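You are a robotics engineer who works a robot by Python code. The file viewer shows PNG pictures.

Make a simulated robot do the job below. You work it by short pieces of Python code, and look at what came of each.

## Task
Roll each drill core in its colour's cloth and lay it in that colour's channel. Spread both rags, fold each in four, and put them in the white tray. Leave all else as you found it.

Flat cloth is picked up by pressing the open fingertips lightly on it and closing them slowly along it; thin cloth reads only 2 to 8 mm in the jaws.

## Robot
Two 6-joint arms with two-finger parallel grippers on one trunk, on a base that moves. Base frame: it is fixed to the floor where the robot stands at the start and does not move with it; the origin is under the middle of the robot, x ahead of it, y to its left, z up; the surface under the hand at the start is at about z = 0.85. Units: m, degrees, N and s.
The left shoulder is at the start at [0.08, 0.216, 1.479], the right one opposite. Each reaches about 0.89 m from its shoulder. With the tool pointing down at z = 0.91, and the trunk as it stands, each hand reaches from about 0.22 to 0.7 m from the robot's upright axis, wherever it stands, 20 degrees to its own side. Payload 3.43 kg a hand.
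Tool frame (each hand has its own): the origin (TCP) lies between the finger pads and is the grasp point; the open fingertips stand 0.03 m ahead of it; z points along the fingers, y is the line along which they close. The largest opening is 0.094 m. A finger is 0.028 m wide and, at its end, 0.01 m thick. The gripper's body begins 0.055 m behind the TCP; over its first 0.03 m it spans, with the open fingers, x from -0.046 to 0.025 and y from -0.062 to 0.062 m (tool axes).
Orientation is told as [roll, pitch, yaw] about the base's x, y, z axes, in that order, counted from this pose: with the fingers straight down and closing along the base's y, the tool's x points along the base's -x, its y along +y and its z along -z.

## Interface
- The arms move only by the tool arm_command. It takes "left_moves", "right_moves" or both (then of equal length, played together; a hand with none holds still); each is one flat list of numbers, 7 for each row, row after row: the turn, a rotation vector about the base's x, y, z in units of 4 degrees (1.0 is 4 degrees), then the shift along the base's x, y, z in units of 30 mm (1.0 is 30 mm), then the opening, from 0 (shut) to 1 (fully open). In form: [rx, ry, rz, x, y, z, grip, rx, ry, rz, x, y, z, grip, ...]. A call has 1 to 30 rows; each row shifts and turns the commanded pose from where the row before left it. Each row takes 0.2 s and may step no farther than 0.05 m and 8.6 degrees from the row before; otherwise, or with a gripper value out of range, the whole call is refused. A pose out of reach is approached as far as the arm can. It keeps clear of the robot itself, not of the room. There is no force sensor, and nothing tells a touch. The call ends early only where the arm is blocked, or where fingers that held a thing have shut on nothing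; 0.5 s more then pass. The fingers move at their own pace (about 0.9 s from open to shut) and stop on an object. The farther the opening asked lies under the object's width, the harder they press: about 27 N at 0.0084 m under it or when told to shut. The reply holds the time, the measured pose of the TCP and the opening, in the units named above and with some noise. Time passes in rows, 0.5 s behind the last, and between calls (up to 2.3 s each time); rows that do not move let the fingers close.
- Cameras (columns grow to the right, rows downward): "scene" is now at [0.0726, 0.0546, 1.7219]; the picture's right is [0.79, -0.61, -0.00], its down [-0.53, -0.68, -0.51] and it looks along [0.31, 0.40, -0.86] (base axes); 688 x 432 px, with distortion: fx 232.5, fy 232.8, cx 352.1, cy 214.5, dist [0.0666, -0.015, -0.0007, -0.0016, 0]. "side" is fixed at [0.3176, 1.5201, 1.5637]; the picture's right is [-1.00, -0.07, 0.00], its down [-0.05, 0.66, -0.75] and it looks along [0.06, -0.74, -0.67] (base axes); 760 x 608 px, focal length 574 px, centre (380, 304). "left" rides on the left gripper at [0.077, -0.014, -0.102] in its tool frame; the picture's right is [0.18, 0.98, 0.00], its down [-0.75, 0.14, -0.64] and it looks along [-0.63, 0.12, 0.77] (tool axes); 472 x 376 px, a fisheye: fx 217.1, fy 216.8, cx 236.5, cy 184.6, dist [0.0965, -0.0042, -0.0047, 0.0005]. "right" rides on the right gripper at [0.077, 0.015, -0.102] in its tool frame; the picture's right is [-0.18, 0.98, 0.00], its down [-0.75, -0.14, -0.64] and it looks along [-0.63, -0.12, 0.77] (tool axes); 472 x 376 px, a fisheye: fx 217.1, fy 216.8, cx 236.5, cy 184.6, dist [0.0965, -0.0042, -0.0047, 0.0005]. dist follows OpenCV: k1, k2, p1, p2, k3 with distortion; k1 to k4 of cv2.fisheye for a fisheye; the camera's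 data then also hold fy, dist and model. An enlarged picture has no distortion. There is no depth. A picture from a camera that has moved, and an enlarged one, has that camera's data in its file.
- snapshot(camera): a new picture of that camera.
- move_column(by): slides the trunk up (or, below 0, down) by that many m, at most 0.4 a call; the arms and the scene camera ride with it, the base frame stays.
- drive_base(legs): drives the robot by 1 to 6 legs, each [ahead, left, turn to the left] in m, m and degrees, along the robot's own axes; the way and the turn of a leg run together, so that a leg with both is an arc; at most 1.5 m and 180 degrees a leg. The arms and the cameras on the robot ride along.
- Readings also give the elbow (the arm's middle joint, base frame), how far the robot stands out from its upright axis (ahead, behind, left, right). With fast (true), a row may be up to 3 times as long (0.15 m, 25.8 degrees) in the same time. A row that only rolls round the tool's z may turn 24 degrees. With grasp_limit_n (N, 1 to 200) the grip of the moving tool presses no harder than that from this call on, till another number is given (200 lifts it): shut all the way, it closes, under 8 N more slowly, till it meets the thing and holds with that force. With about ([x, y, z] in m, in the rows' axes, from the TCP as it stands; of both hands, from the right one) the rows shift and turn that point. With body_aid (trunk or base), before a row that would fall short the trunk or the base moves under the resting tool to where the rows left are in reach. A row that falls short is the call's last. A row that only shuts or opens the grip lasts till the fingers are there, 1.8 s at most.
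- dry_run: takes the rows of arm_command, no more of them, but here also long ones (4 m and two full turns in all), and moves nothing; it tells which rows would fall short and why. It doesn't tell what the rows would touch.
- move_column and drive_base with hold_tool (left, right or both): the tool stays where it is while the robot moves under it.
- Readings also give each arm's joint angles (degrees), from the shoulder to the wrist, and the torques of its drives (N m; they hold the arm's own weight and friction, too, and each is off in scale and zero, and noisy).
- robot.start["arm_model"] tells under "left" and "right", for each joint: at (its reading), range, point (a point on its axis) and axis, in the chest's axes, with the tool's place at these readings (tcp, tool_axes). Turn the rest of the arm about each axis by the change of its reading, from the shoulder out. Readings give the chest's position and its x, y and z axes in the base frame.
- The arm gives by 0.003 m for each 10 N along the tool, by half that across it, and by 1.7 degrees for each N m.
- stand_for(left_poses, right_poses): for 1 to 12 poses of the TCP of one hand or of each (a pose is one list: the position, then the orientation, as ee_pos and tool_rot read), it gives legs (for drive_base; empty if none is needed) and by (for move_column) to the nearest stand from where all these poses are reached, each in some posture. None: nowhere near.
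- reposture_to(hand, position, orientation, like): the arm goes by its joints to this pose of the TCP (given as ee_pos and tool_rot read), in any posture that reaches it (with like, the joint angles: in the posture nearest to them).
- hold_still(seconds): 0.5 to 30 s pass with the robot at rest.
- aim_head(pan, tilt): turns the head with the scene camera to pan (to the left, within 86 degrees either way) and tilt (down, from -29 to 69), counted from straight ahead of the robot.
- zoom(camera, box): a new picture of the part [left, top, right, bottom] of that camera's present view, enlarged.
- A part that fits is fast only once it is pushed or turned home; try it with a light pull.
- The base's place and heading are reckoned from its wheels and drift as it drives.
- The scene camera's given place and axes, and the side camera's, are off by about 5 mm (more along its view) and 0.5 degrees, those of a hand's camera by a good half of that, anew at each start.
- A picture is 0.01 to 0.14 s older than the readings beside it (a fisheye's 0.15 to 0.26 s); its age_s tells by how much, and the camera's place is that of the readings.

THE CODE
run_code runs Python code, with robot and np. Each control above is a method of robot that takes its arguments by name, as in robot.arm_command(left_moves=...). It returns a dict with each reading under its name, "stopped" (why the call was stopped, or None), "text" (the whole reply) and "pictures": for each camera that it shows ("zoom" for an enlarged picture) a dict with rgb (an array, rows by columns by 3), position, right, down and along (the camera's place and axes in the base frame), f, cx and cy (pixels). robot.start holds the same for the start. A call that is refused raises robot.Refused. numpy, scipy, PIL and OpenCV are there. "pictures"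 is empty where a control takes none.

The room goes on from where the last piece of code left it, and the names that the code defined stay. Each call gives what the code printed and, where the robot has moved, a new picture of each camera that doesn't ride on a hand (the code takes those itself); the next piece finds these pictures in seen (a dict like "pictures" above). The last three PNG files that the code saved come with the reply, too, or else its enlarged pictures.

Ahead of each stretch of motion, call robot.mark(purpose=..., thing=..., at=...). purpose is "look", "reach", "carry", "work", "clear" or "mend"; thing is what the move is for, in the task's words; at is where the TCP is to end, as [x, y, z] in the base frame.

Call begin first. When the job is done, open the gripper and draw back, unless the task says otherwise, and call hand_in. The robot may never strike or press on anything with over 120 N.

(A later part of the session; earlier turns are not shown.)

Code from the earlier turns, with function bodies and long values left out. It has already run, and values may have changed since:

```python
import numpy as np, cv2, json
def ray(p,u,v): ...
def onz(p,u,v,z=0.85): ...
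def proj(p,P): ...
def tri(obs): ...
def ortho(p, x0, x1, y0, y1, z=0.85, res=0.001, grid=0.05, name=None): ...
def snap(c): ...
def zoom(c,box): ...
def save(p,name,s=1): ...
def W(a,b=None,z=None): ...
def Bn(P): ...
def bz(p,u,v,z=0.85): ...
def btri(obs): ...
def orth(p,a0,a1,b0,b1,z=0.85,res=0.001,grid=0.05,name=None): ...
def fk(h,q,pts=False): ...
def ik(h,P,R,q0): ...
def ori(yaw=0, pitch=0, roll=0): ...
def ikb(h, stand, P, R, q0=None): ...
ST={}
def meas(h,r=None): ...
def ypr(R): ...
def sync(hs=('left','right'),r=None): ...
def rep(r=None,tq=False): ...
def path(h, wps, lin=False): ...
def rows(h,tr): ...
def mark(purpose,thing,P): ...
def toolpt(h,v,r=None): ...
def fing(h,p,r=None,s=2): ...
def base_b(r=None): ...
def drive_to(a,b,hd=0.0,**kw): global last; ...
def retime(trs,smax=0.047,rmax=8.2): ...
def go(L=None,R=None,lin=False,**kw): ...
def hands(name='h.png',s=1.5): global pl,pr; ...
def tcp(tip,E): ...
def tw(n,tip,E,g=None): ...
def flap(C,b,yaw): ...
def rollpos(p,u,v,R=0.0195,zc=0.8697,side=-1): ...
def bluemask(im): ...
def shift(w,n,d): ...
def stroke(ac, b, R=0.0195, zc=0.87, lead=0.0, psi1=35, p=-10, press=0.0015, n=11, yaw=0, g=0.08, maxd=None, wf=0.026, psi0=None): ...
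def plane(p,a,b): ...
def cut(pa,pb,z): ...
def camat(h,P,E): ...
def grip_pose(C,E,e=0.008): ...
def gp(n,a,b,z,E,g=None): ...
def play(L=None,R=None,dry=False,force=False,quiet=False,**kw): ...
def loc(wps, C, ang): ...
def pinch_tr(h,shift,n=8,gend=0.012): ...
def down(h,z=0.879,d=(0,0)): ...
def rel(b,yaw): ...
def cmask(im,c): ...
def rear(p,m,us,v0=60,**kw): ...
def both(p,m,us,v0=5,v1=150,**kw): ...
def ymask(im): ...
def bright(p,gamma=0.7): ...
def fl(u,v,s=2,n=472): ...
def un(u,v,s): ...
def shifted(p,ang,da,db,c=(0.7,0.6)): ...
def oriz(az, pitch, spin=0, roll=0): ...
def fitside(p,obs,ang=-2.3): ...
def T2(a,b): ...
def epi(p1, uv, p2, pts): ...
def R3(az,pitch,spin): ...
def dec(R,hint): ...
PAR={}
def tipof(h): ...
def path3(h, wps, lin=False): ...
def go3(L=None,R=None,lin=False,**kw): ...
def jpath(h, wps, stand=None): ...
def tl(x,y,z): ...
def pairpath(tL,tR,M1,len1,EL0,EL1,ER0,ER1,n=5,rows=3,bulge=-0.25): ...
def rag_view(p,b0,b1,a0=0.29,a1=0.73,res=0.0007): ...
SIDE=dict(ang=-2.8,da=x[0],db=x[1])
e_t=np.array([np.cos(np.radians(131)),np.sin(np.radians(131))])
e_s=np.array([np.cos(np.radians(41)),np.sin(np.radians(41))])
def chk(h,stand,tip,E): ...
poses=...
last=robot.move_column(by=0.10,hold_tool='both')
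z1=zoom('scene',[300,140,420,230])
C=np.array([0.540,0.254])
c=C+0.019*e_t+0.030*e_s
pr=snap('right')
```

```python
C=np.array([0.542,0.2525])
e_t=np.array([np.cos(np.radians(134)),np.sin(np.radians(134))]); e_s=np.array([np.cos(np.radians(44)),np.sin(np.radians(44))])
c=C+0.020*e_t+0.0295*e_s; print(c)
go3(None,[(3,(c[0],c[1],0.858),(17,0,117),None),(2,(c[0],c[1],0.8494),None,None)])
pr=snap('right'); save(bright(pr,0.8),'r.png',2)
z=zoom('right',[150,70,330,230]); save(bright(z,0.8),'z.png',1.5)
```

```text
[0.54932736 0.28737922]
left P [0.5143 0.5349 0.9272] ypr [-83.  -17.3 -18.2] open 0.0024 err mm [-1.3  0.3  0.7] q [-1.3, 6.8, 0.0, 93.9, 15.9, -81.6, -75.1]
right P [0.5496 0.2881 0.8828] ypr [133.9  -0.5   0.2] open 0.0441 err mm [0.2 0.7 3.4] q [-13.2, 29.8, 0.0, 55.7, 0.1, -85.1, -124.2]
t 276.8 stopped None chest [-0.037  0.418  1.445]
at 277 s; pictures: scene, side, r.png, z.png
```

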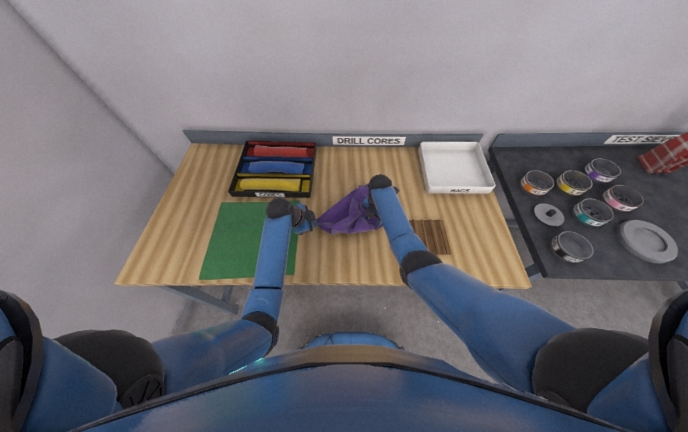

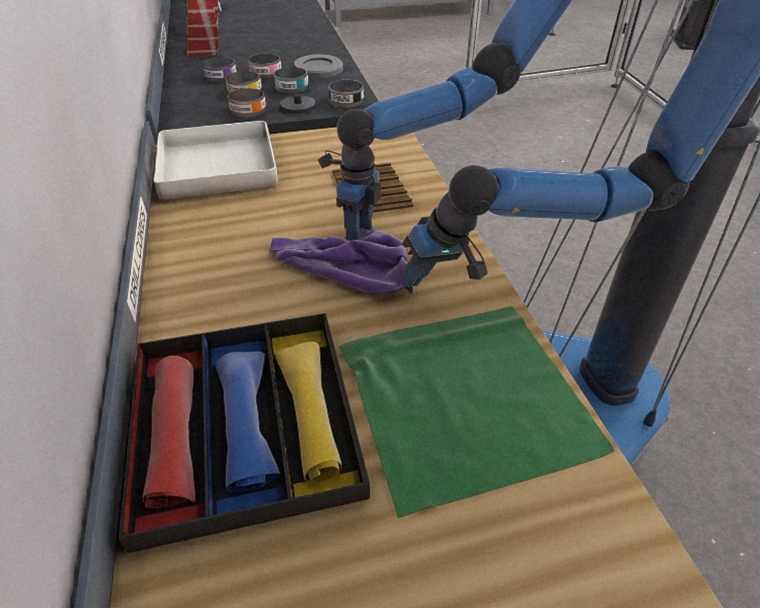

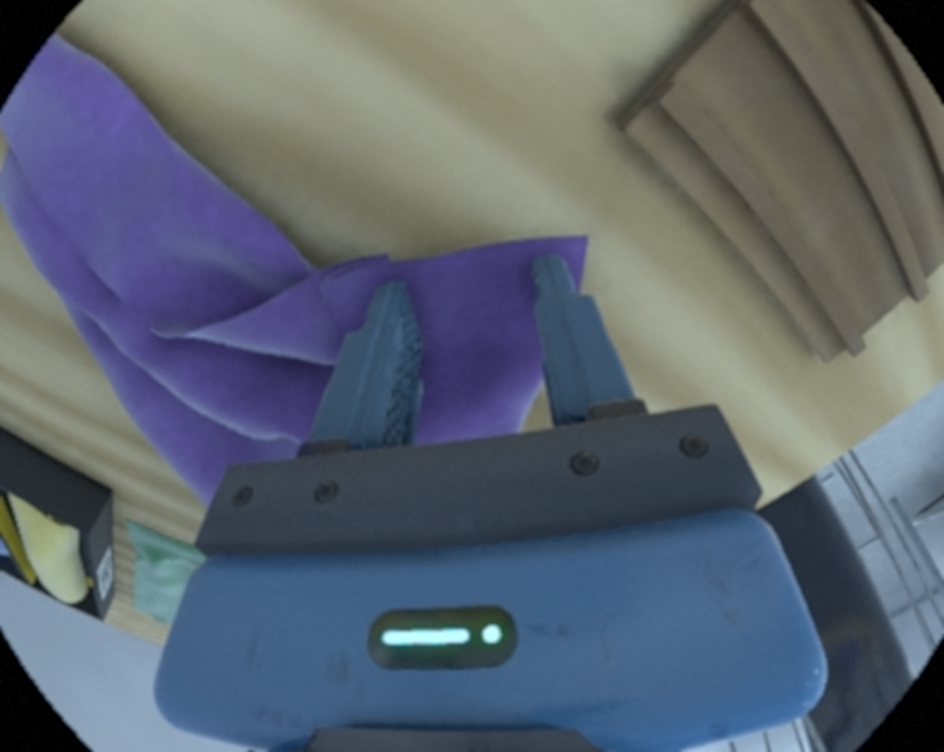

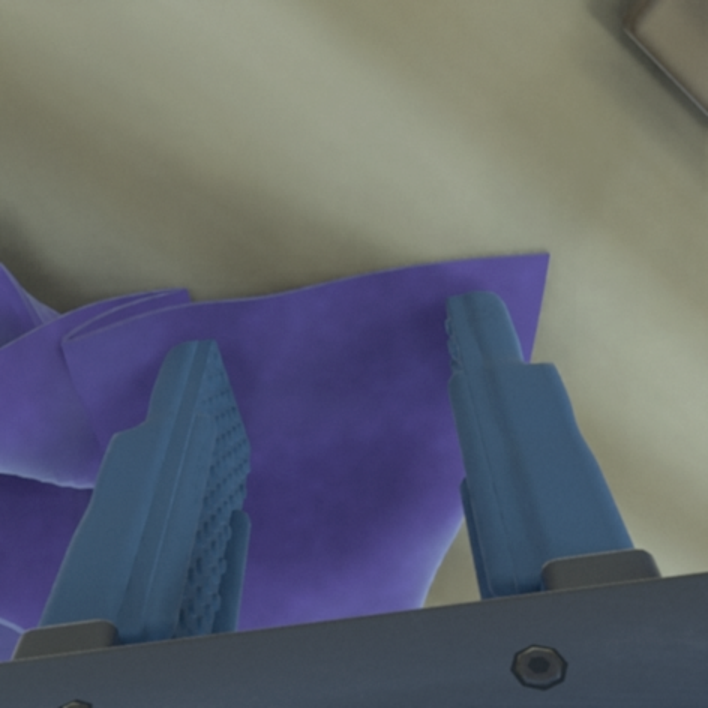

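```python
try:
    print(pinch_tr('right',np.array([0.0,0.0,0.0]),n=8)[:2])
except Exception as e: print('err',e)
import dis
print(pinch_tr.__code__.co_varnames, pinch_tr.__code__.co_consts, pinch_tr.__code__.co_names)
```

```text
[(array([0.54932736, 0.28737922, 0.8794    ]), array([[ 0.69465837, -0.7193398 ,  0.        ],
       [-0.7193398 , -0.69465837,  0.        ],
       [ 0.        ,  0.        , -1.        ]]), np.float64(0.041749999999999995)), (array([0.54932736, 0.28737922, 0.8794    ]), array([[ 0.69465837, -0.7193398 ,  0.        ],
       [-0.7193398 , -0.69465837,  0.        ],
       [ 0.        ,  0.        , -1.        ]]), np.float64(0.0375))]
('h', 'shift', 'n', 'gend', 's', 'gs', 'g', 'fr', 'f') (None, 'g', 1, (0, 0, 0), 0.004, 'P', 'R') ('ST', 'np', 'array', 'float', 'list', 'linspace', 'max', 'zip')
at 277 s; pictures: none, as the robot has not moved
```

```python
mark('reach','purple rag',(c[0]+0.003,c[1]+0.003,0.88))
play(None,pinch_tr('right',np.array([e_s[0],e_s[1],0.0])*0.005,n=8))
z=zoom('right',[150,70,330,230]); save(bright(z,0.8),'z.png',1.5)
z=zoom('side',[250,190,450,350]); save(bright(z,0.8),'zs.png',1.5)
```

```text
left P [0.5145 0.5349 0.9273] ypr [-83.  -17.3 -18.2] open 0.0024 err mm [-1.1  0.2  0.8] q [-1.3, 6.8, 0.0, 94.0, 15.9, -81.6, -75.1]
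right P [0.5523 0.2907 0.8828] ypr [ 1.342e+02 -1.000e-01  1.000e-01] open 0.0032 err mm [-0.6 -0.1  3.4] q [-13.5, 30.8, 0.0, 54.1, 0.0, -84.8, -124.2]
t 285.7 stopped None chest [-0.037  0.418  1.445]
at 286 s; pictures: scene, side, z.png, zs.png
```

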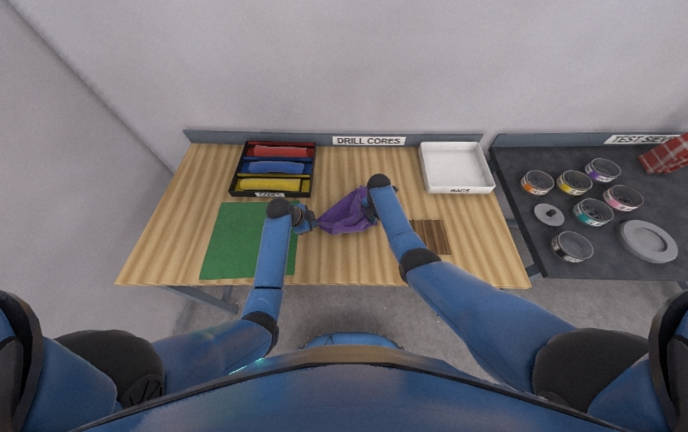

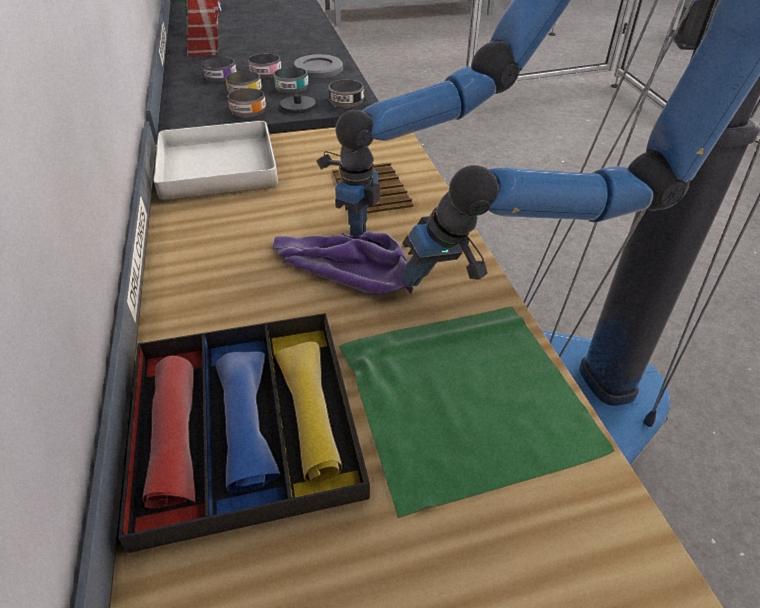

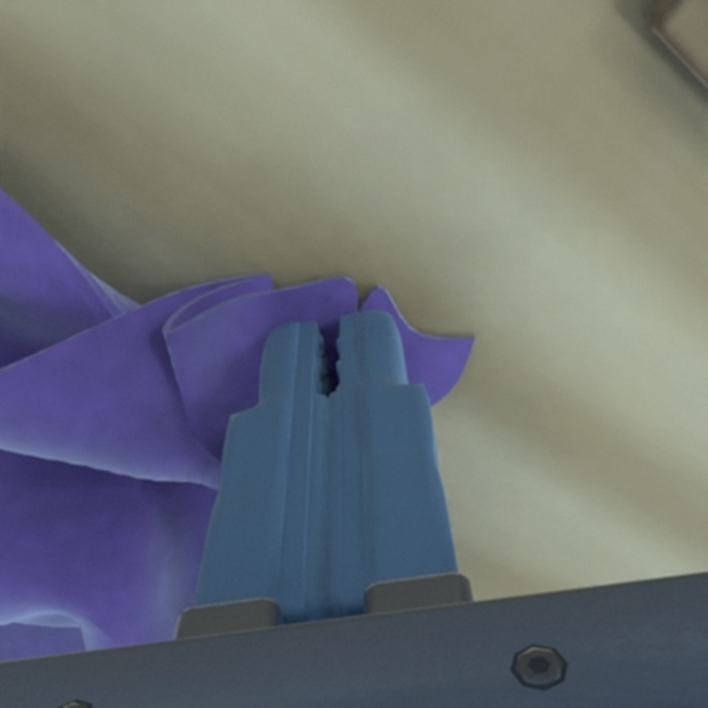

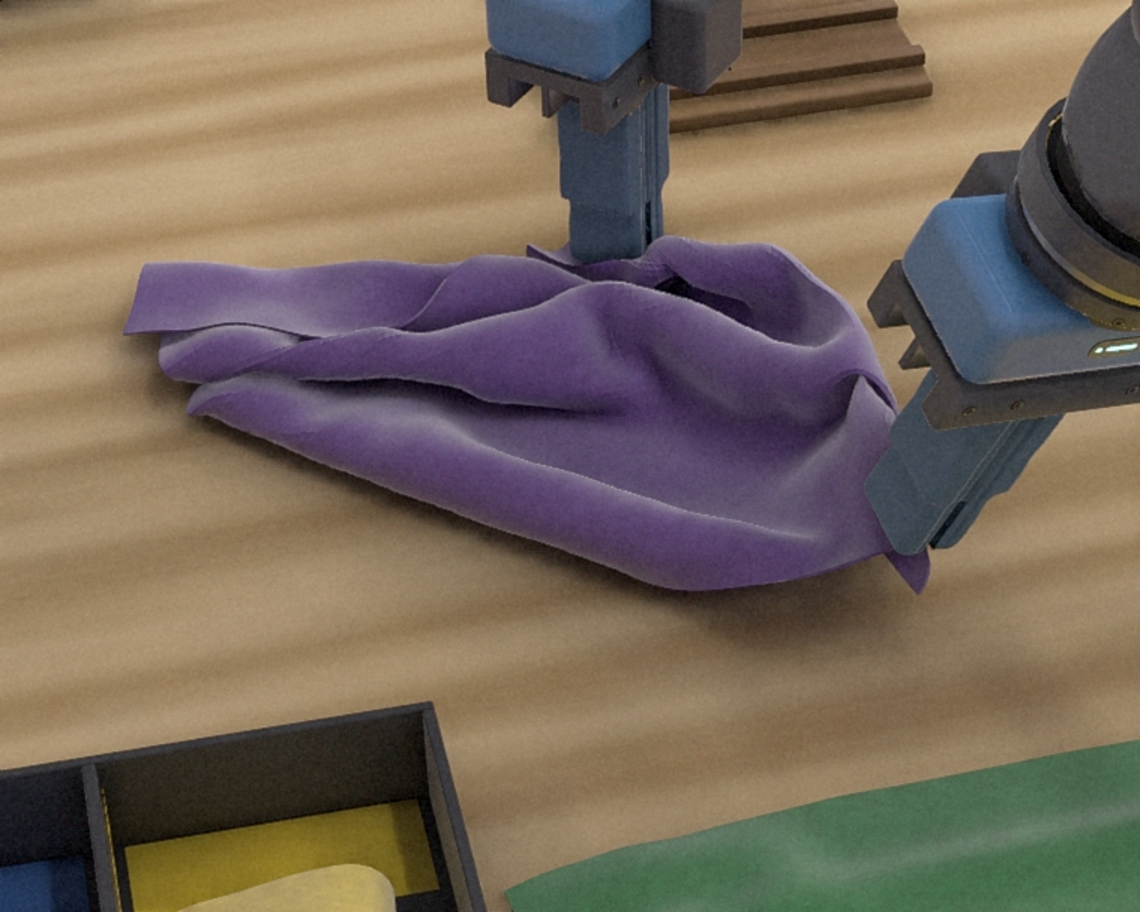

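```python
mark('work','purple rag',(0.62,0.415,1.23))
go3([(3,(0.535,0.533,0.935),(-35,-22,-48),None),(5,(0.575,0.548,1.06),(-15,-35,-75),None),(6,(0.64,0.553,1.215),(-3,-55,-90),None)],
    [(3,(0.553,0.288,0.91),(12,-8,108),None),(5,(0.58,0.283,1.06),(3,-33,95),None),(6,(0.625,0.279,1.215),(-3,-55,90),None)])
z=zoom('side',[200,20,480,320]); save(bright(z,0.8),'zs.png',1.5)
z=zoom('scene',[270,110,430,260]); save(bright(z,0.8),'z1.png',1.5)
hands('hands.png')
```

```text
left P [0.6146 0.5546 1.2329] ypr [-95.6 -55.1  -4.4] open 0.0024 err mm [-0.9  0.3  0.7] q [-6.0, 22.0, 0.0, 119.8, -5.3, -86.8, -86.3]
right P [0.5989 0.2803 1.2329] ypr [ 84.8 -54.8  -4.1] open 0.0028 err mm [-1.6 -0.   0.7] q [-16.1, 23.9, 0.0, 116.6, -12.7, -86.7, -80.0]
t 289.0 stopped None chest [-0.037  0.418  1.445]
at 291 s; pictures: scene, side, zs.png, z1.png, hands.png
```

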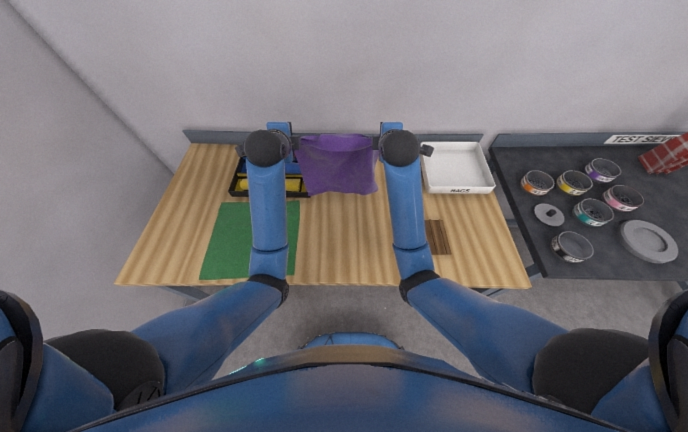

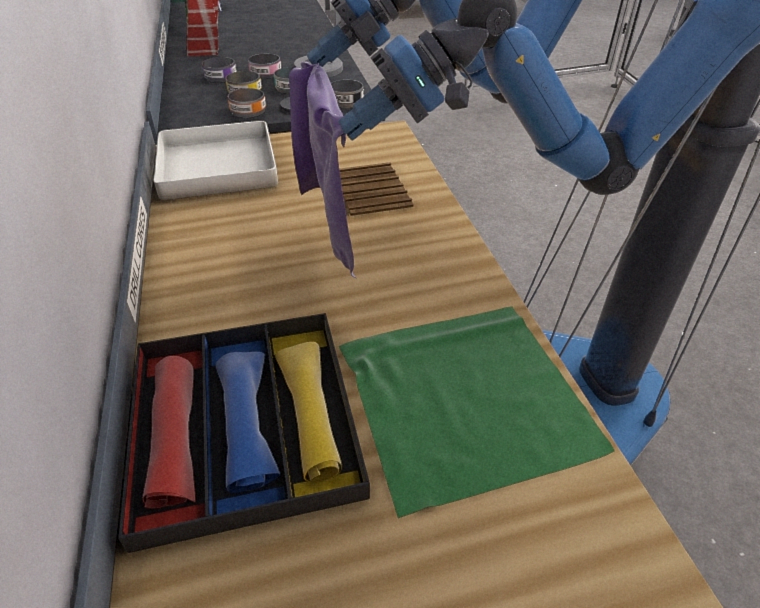

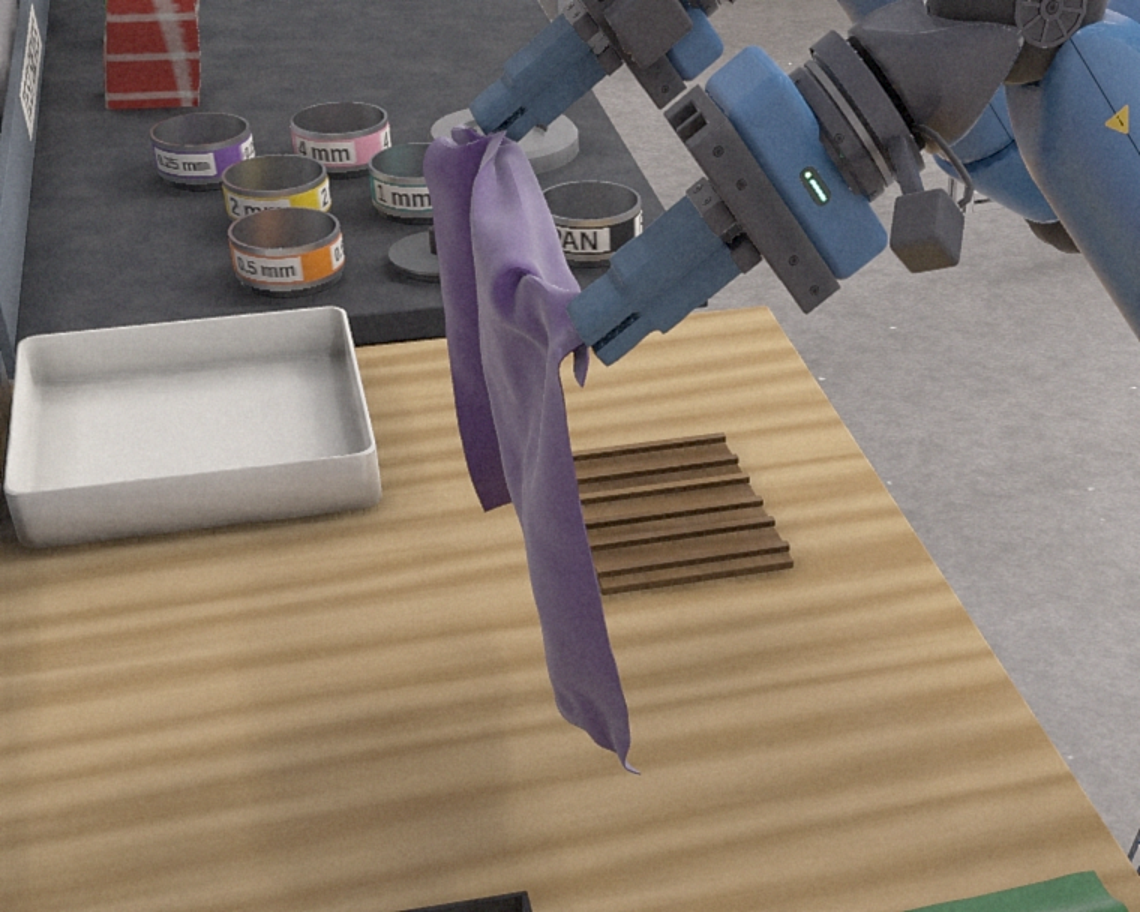

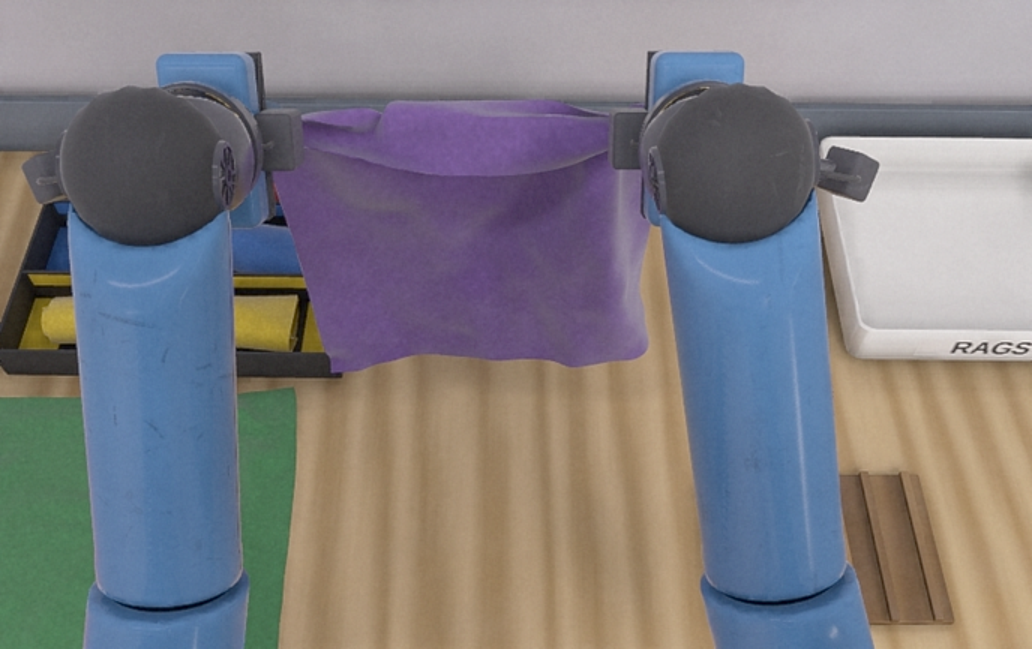

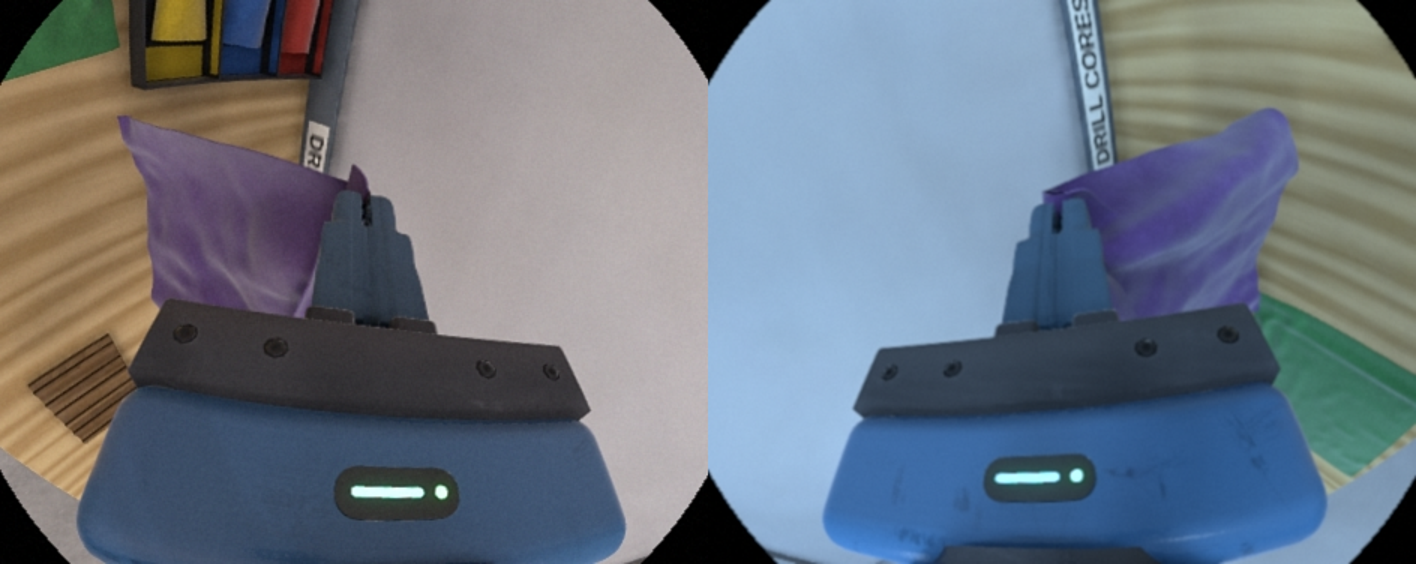

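```python
z=zoom('right',[200,50,420,230]); save(bright(z,0.8),'zr.png',1.5)
z=zoom('left',[60,50,280,230]); save(bright(z,0.8),'zl.png',1.5)
z=zoom('scene',[295,120,385,205]); save(bright(z,0.7),'z1.png',2)
```

```text
at 293 s; pictures: zr.png, zl.png, z1.png
```

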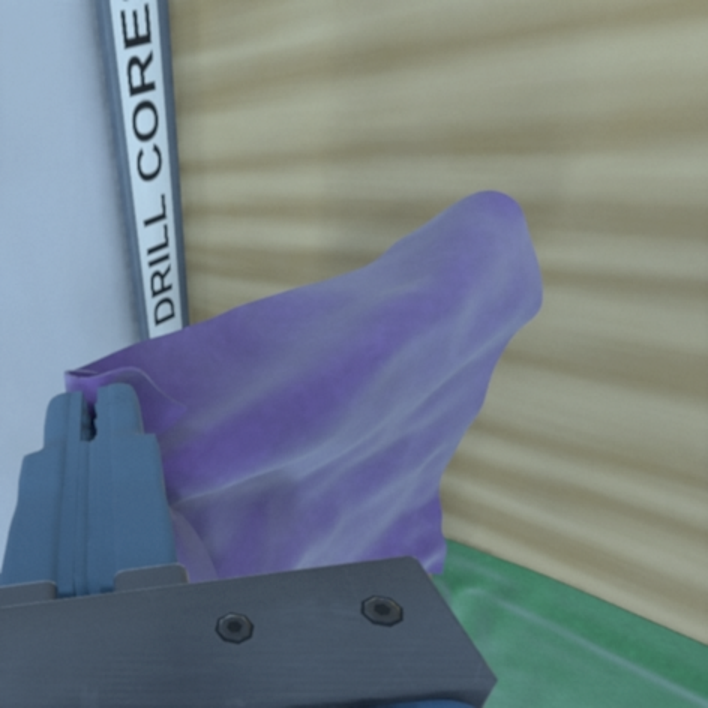

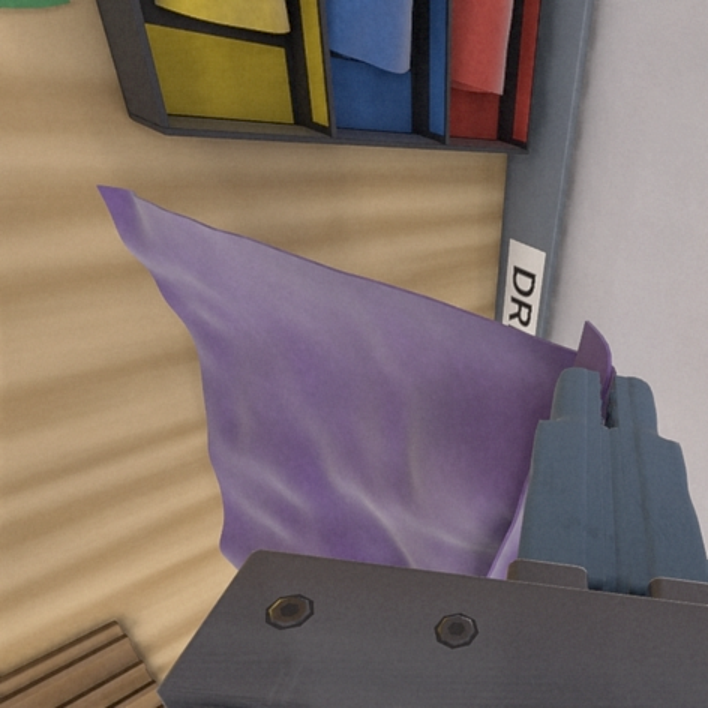

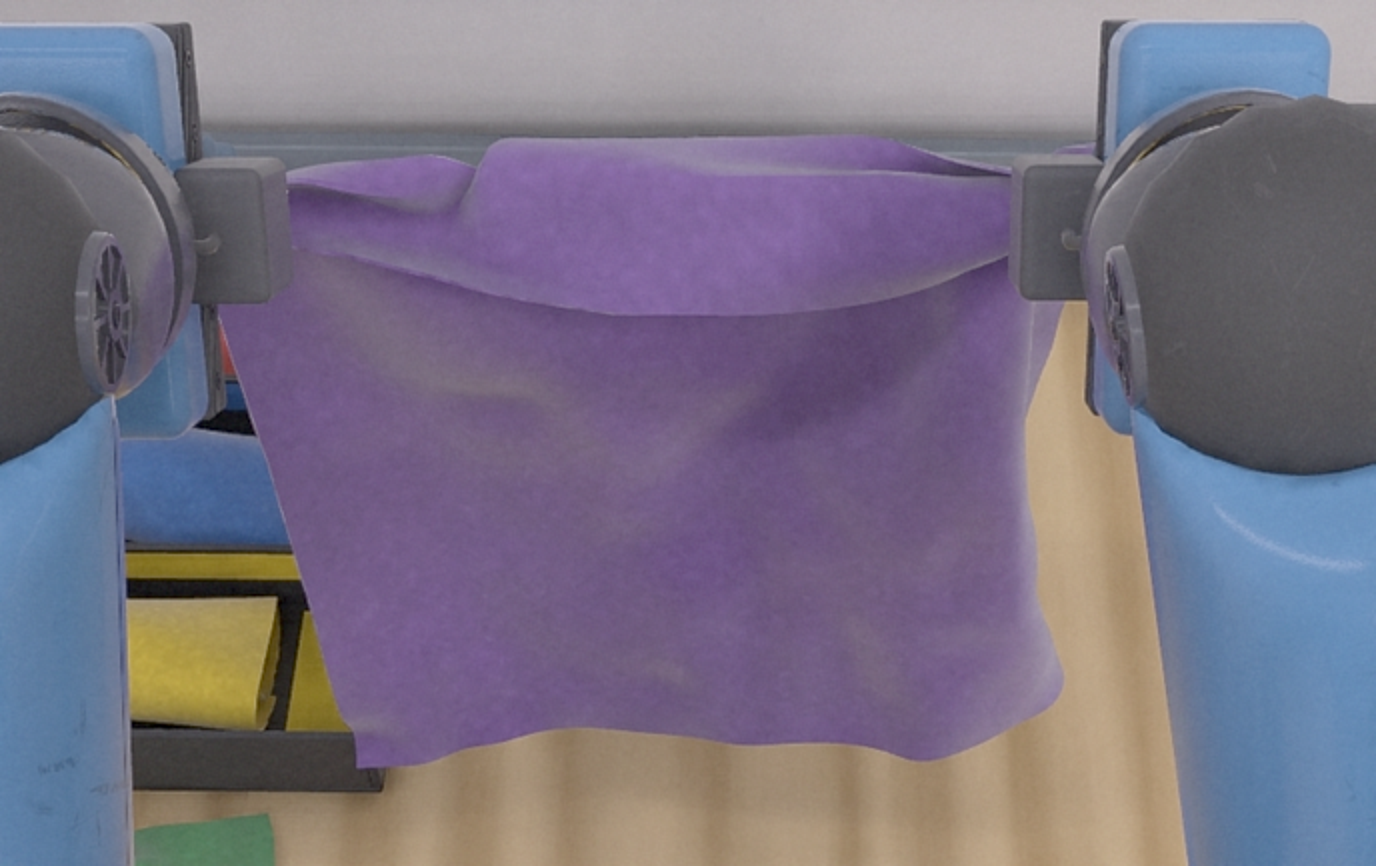

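```python
zr=zoom('right',[200,50,420,230]); zl=zoom('left',[60,50,280,230]); z1=zoom('scene',[295,120,385,205]); zs=zoom('side',[200,20,480,320])
print('LL',btri([(z1,358/2,767/2),(zl,98/1.5,186/1.5)]))
print('lowR bend',btri([(z1,925/2,760/2),(zr,541/1.5,300/1.5)]))
print('lowR outer',btri([(z1,1058/2,695/2),(zr,497/1.5,192/1.5)]))
zss=shifted(zs,**SIDE)
print('tipL', proj(zss,W(tipof('left'))) if True else '')
save(bright(zs,0.7),'zs.png',1.5)
print(btri([(z1,358/2,767/2),(zss,639/1.5,773/1.5)]))
for zz in (0.88,0.90,0.92,0.94,0.96): print(zz, bz(zss,486/1.5,511/1.5,zz))
```

```text
LL (array([0.6304, 0.5517, 0.9463]), array([0.0021, 0.0021]))
lowR bend (array([0.6162, 0.3342, 0.948 ]), array([0.0011, 0.0011]))
lowR outer (array([0.6436, 0.2814, 0.9524]), array([0.0012, 0.0012]))
tipL [[373.58759355 229.35003391]]
(array([0.6117, 0.5516, 0.9628]), array([0.0041, 0.0041]))
0.88 [0.6105 0.1162 0.88  ]
0.9 [0.6159 0.1503 0.9   ]
0.92 [0.6214 0.1844 0.92  ]
0.94 [0.6268 0.2185 0.94  ]
0.96 [0.6323 0.2525 0.96  ]
at 293 s; pictures: zs.png
```

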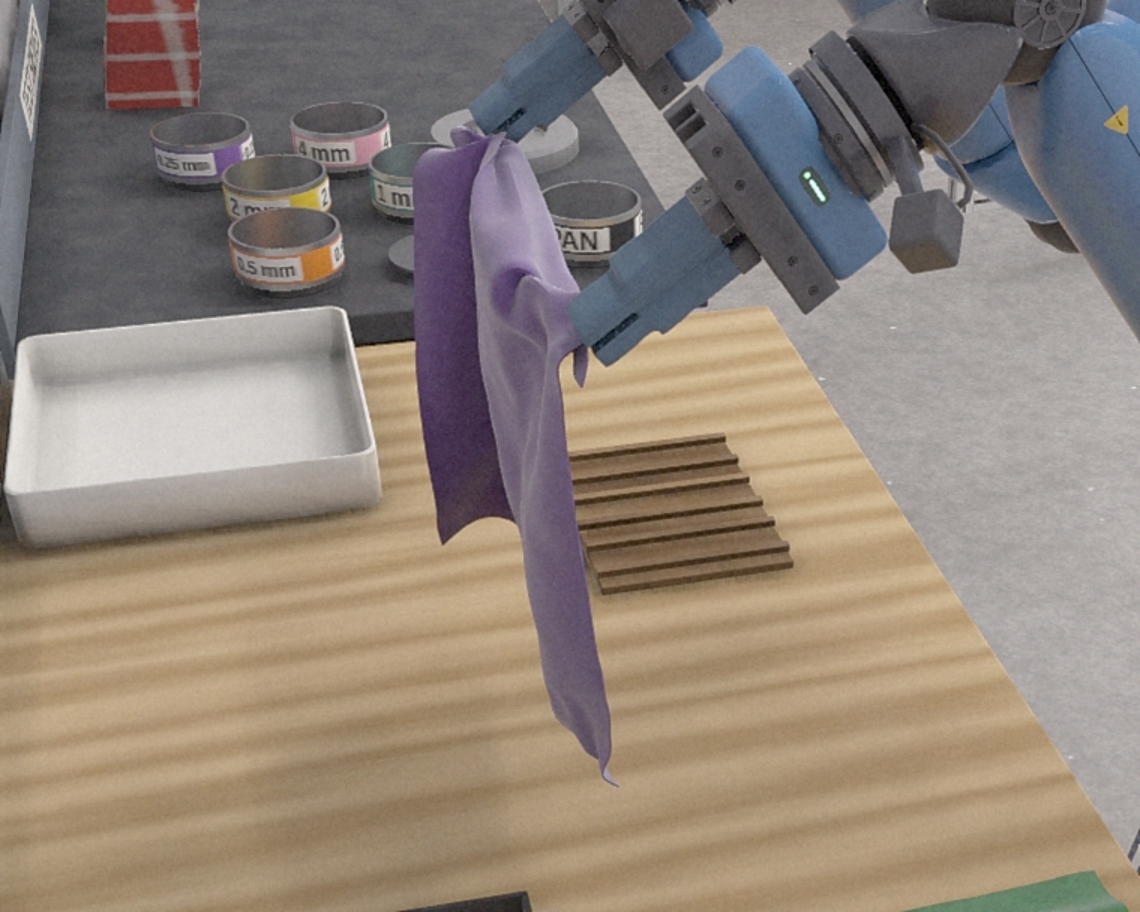

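```python
zr=zoom('right',[200,50,420,230]); zl=zoom('left',[60,50,280,230]); z1=zoom('scene',[295,120,385,205]); zs=zoom('side',[200,20,480,320])
save(bright(zs,0.7),'zs.png',1.5); save(bright(z1,0.7),'z1.png',2)
im=np.hstack([bright(zl,0.8) if isinstance(bright(zl,0.8),np.ndarray) else bright(zl,0.8)['rgb'], bright(zr,0.8) if isinstance(bright(zr,0.8),np.ndarray) else bright(zr,0.8)['rgb']])
save(im,'zlr.png',1.5)
```

```text
at 293 s; pictures: zs.png, z1.png, zlr.png
```

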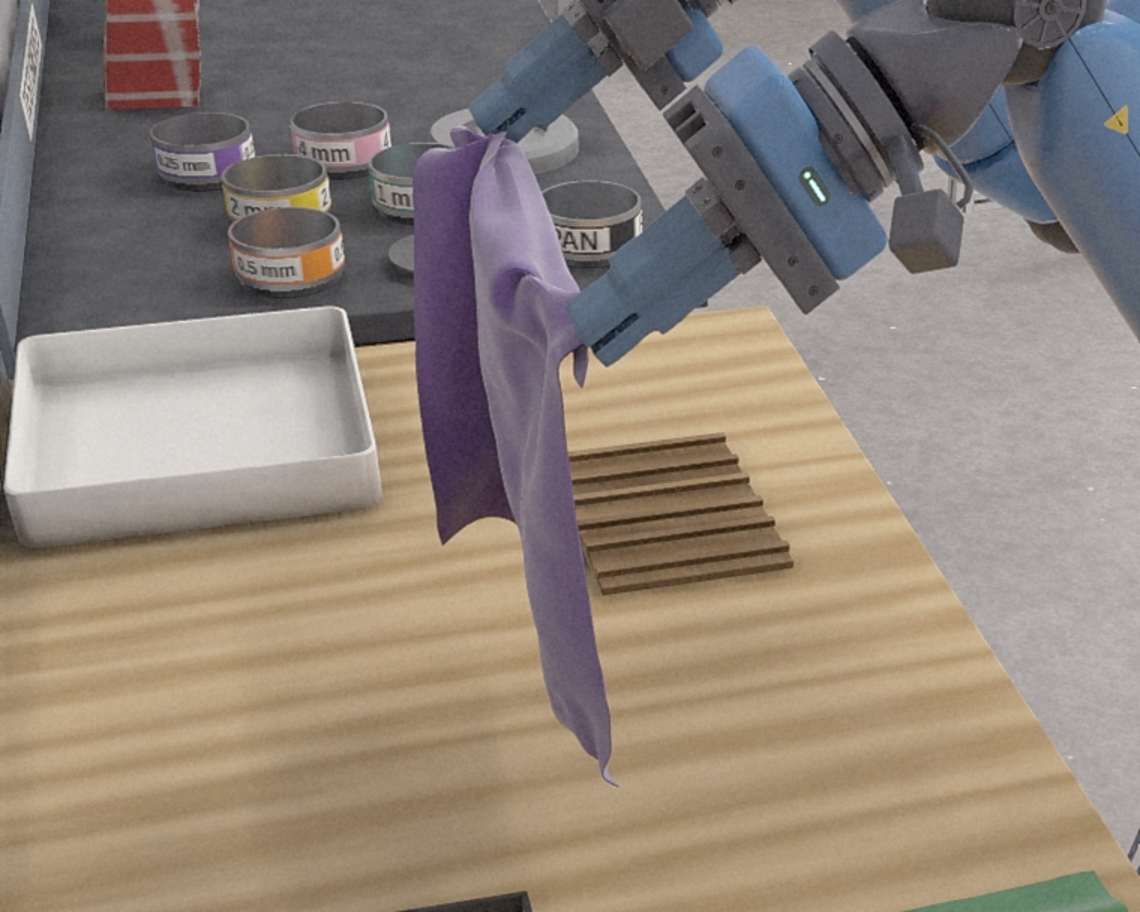

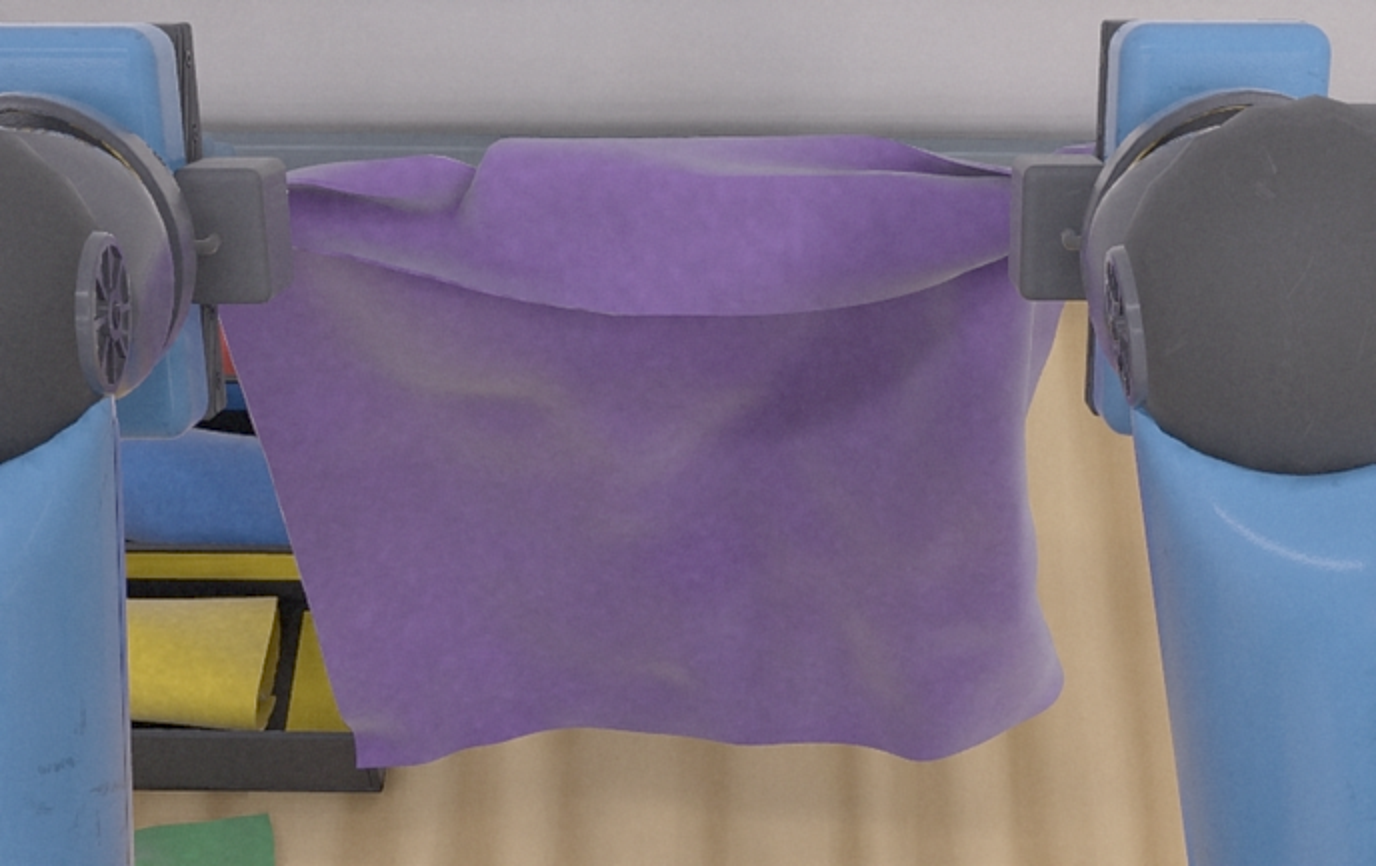

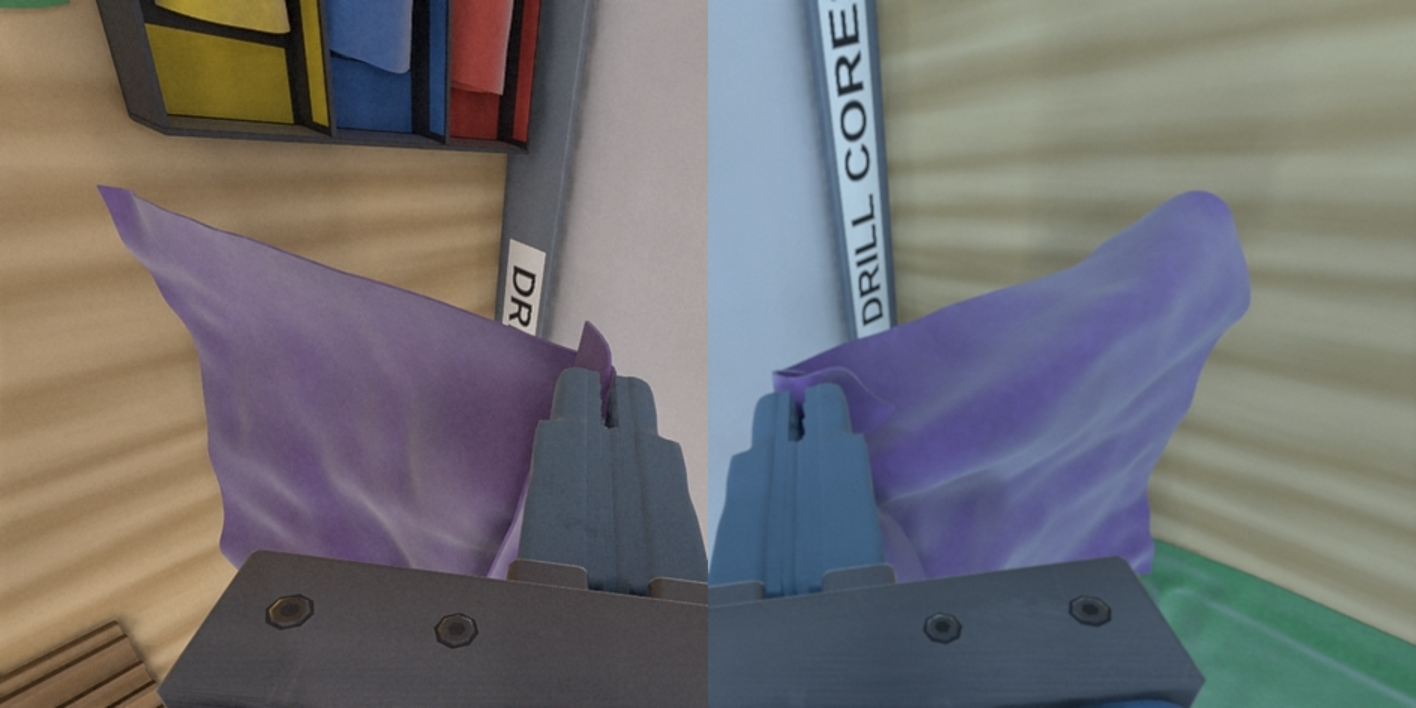

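```python
def pair(wps,az=-3.0):
    """wps: (rows,(a,b,z) centre of tips,width,pitch,opening[,az])"""
    L=[];R=[]
    for w in wps:
        n,c,wd,p,g=w[:5]; A=w[5] if len(w)>5 else az
        e=np.array([-np.sin(np.radians(A)),np.cos(np.radians(A)),0]); c=np.array(c,float)
        L.append((n,tuple(c+e*wd/2),(A,p,-90),g)); R.append((n,tuple(c-e*wd/2),(A,p,90),g))
    return L,R
mark('work','purple rag',(0.62,0.415,1.11))
go3(*pair([(5,(0.675,0.345,1.135),0.283,-50,None),(3,(0.66,0.375,1.108),0.283,-48,None),(4,(0.62,0.418,1.093),0.283,-46,None)]))
z1=zoom('scene',[285,130,405,235]); zs=zoom('side',[220,80,480,340])
save(bright(zs,0.7),'zs.png',1.5); save(bright(z1,0.7),'z1.png',2)
hands('hands.png')
```

```text
left P [0.6057 0.5608 1.1141] ypr [-94.  -46.   -2.9] open 0.0024 err mm [-0.2  0.4  0.3] q [-5.1, 14.3, 0.0, 111.0, -4.2, -79.4, -85.2]
right P [0.5899 0.2773 1.1143] ypr [ 85.5 -46.1  -3.4] open 0.0028 err mm [-1.1 -0.5  0.5] q [-15.5, 16.4, 0.0, 107.9, -11.2, -79.3, -77.4]
t 295.5 stopped None chest [-0.036  0.418  1.445]
at 296 s; pictures: scene, side, zs.png, z1.png, hands.png
```

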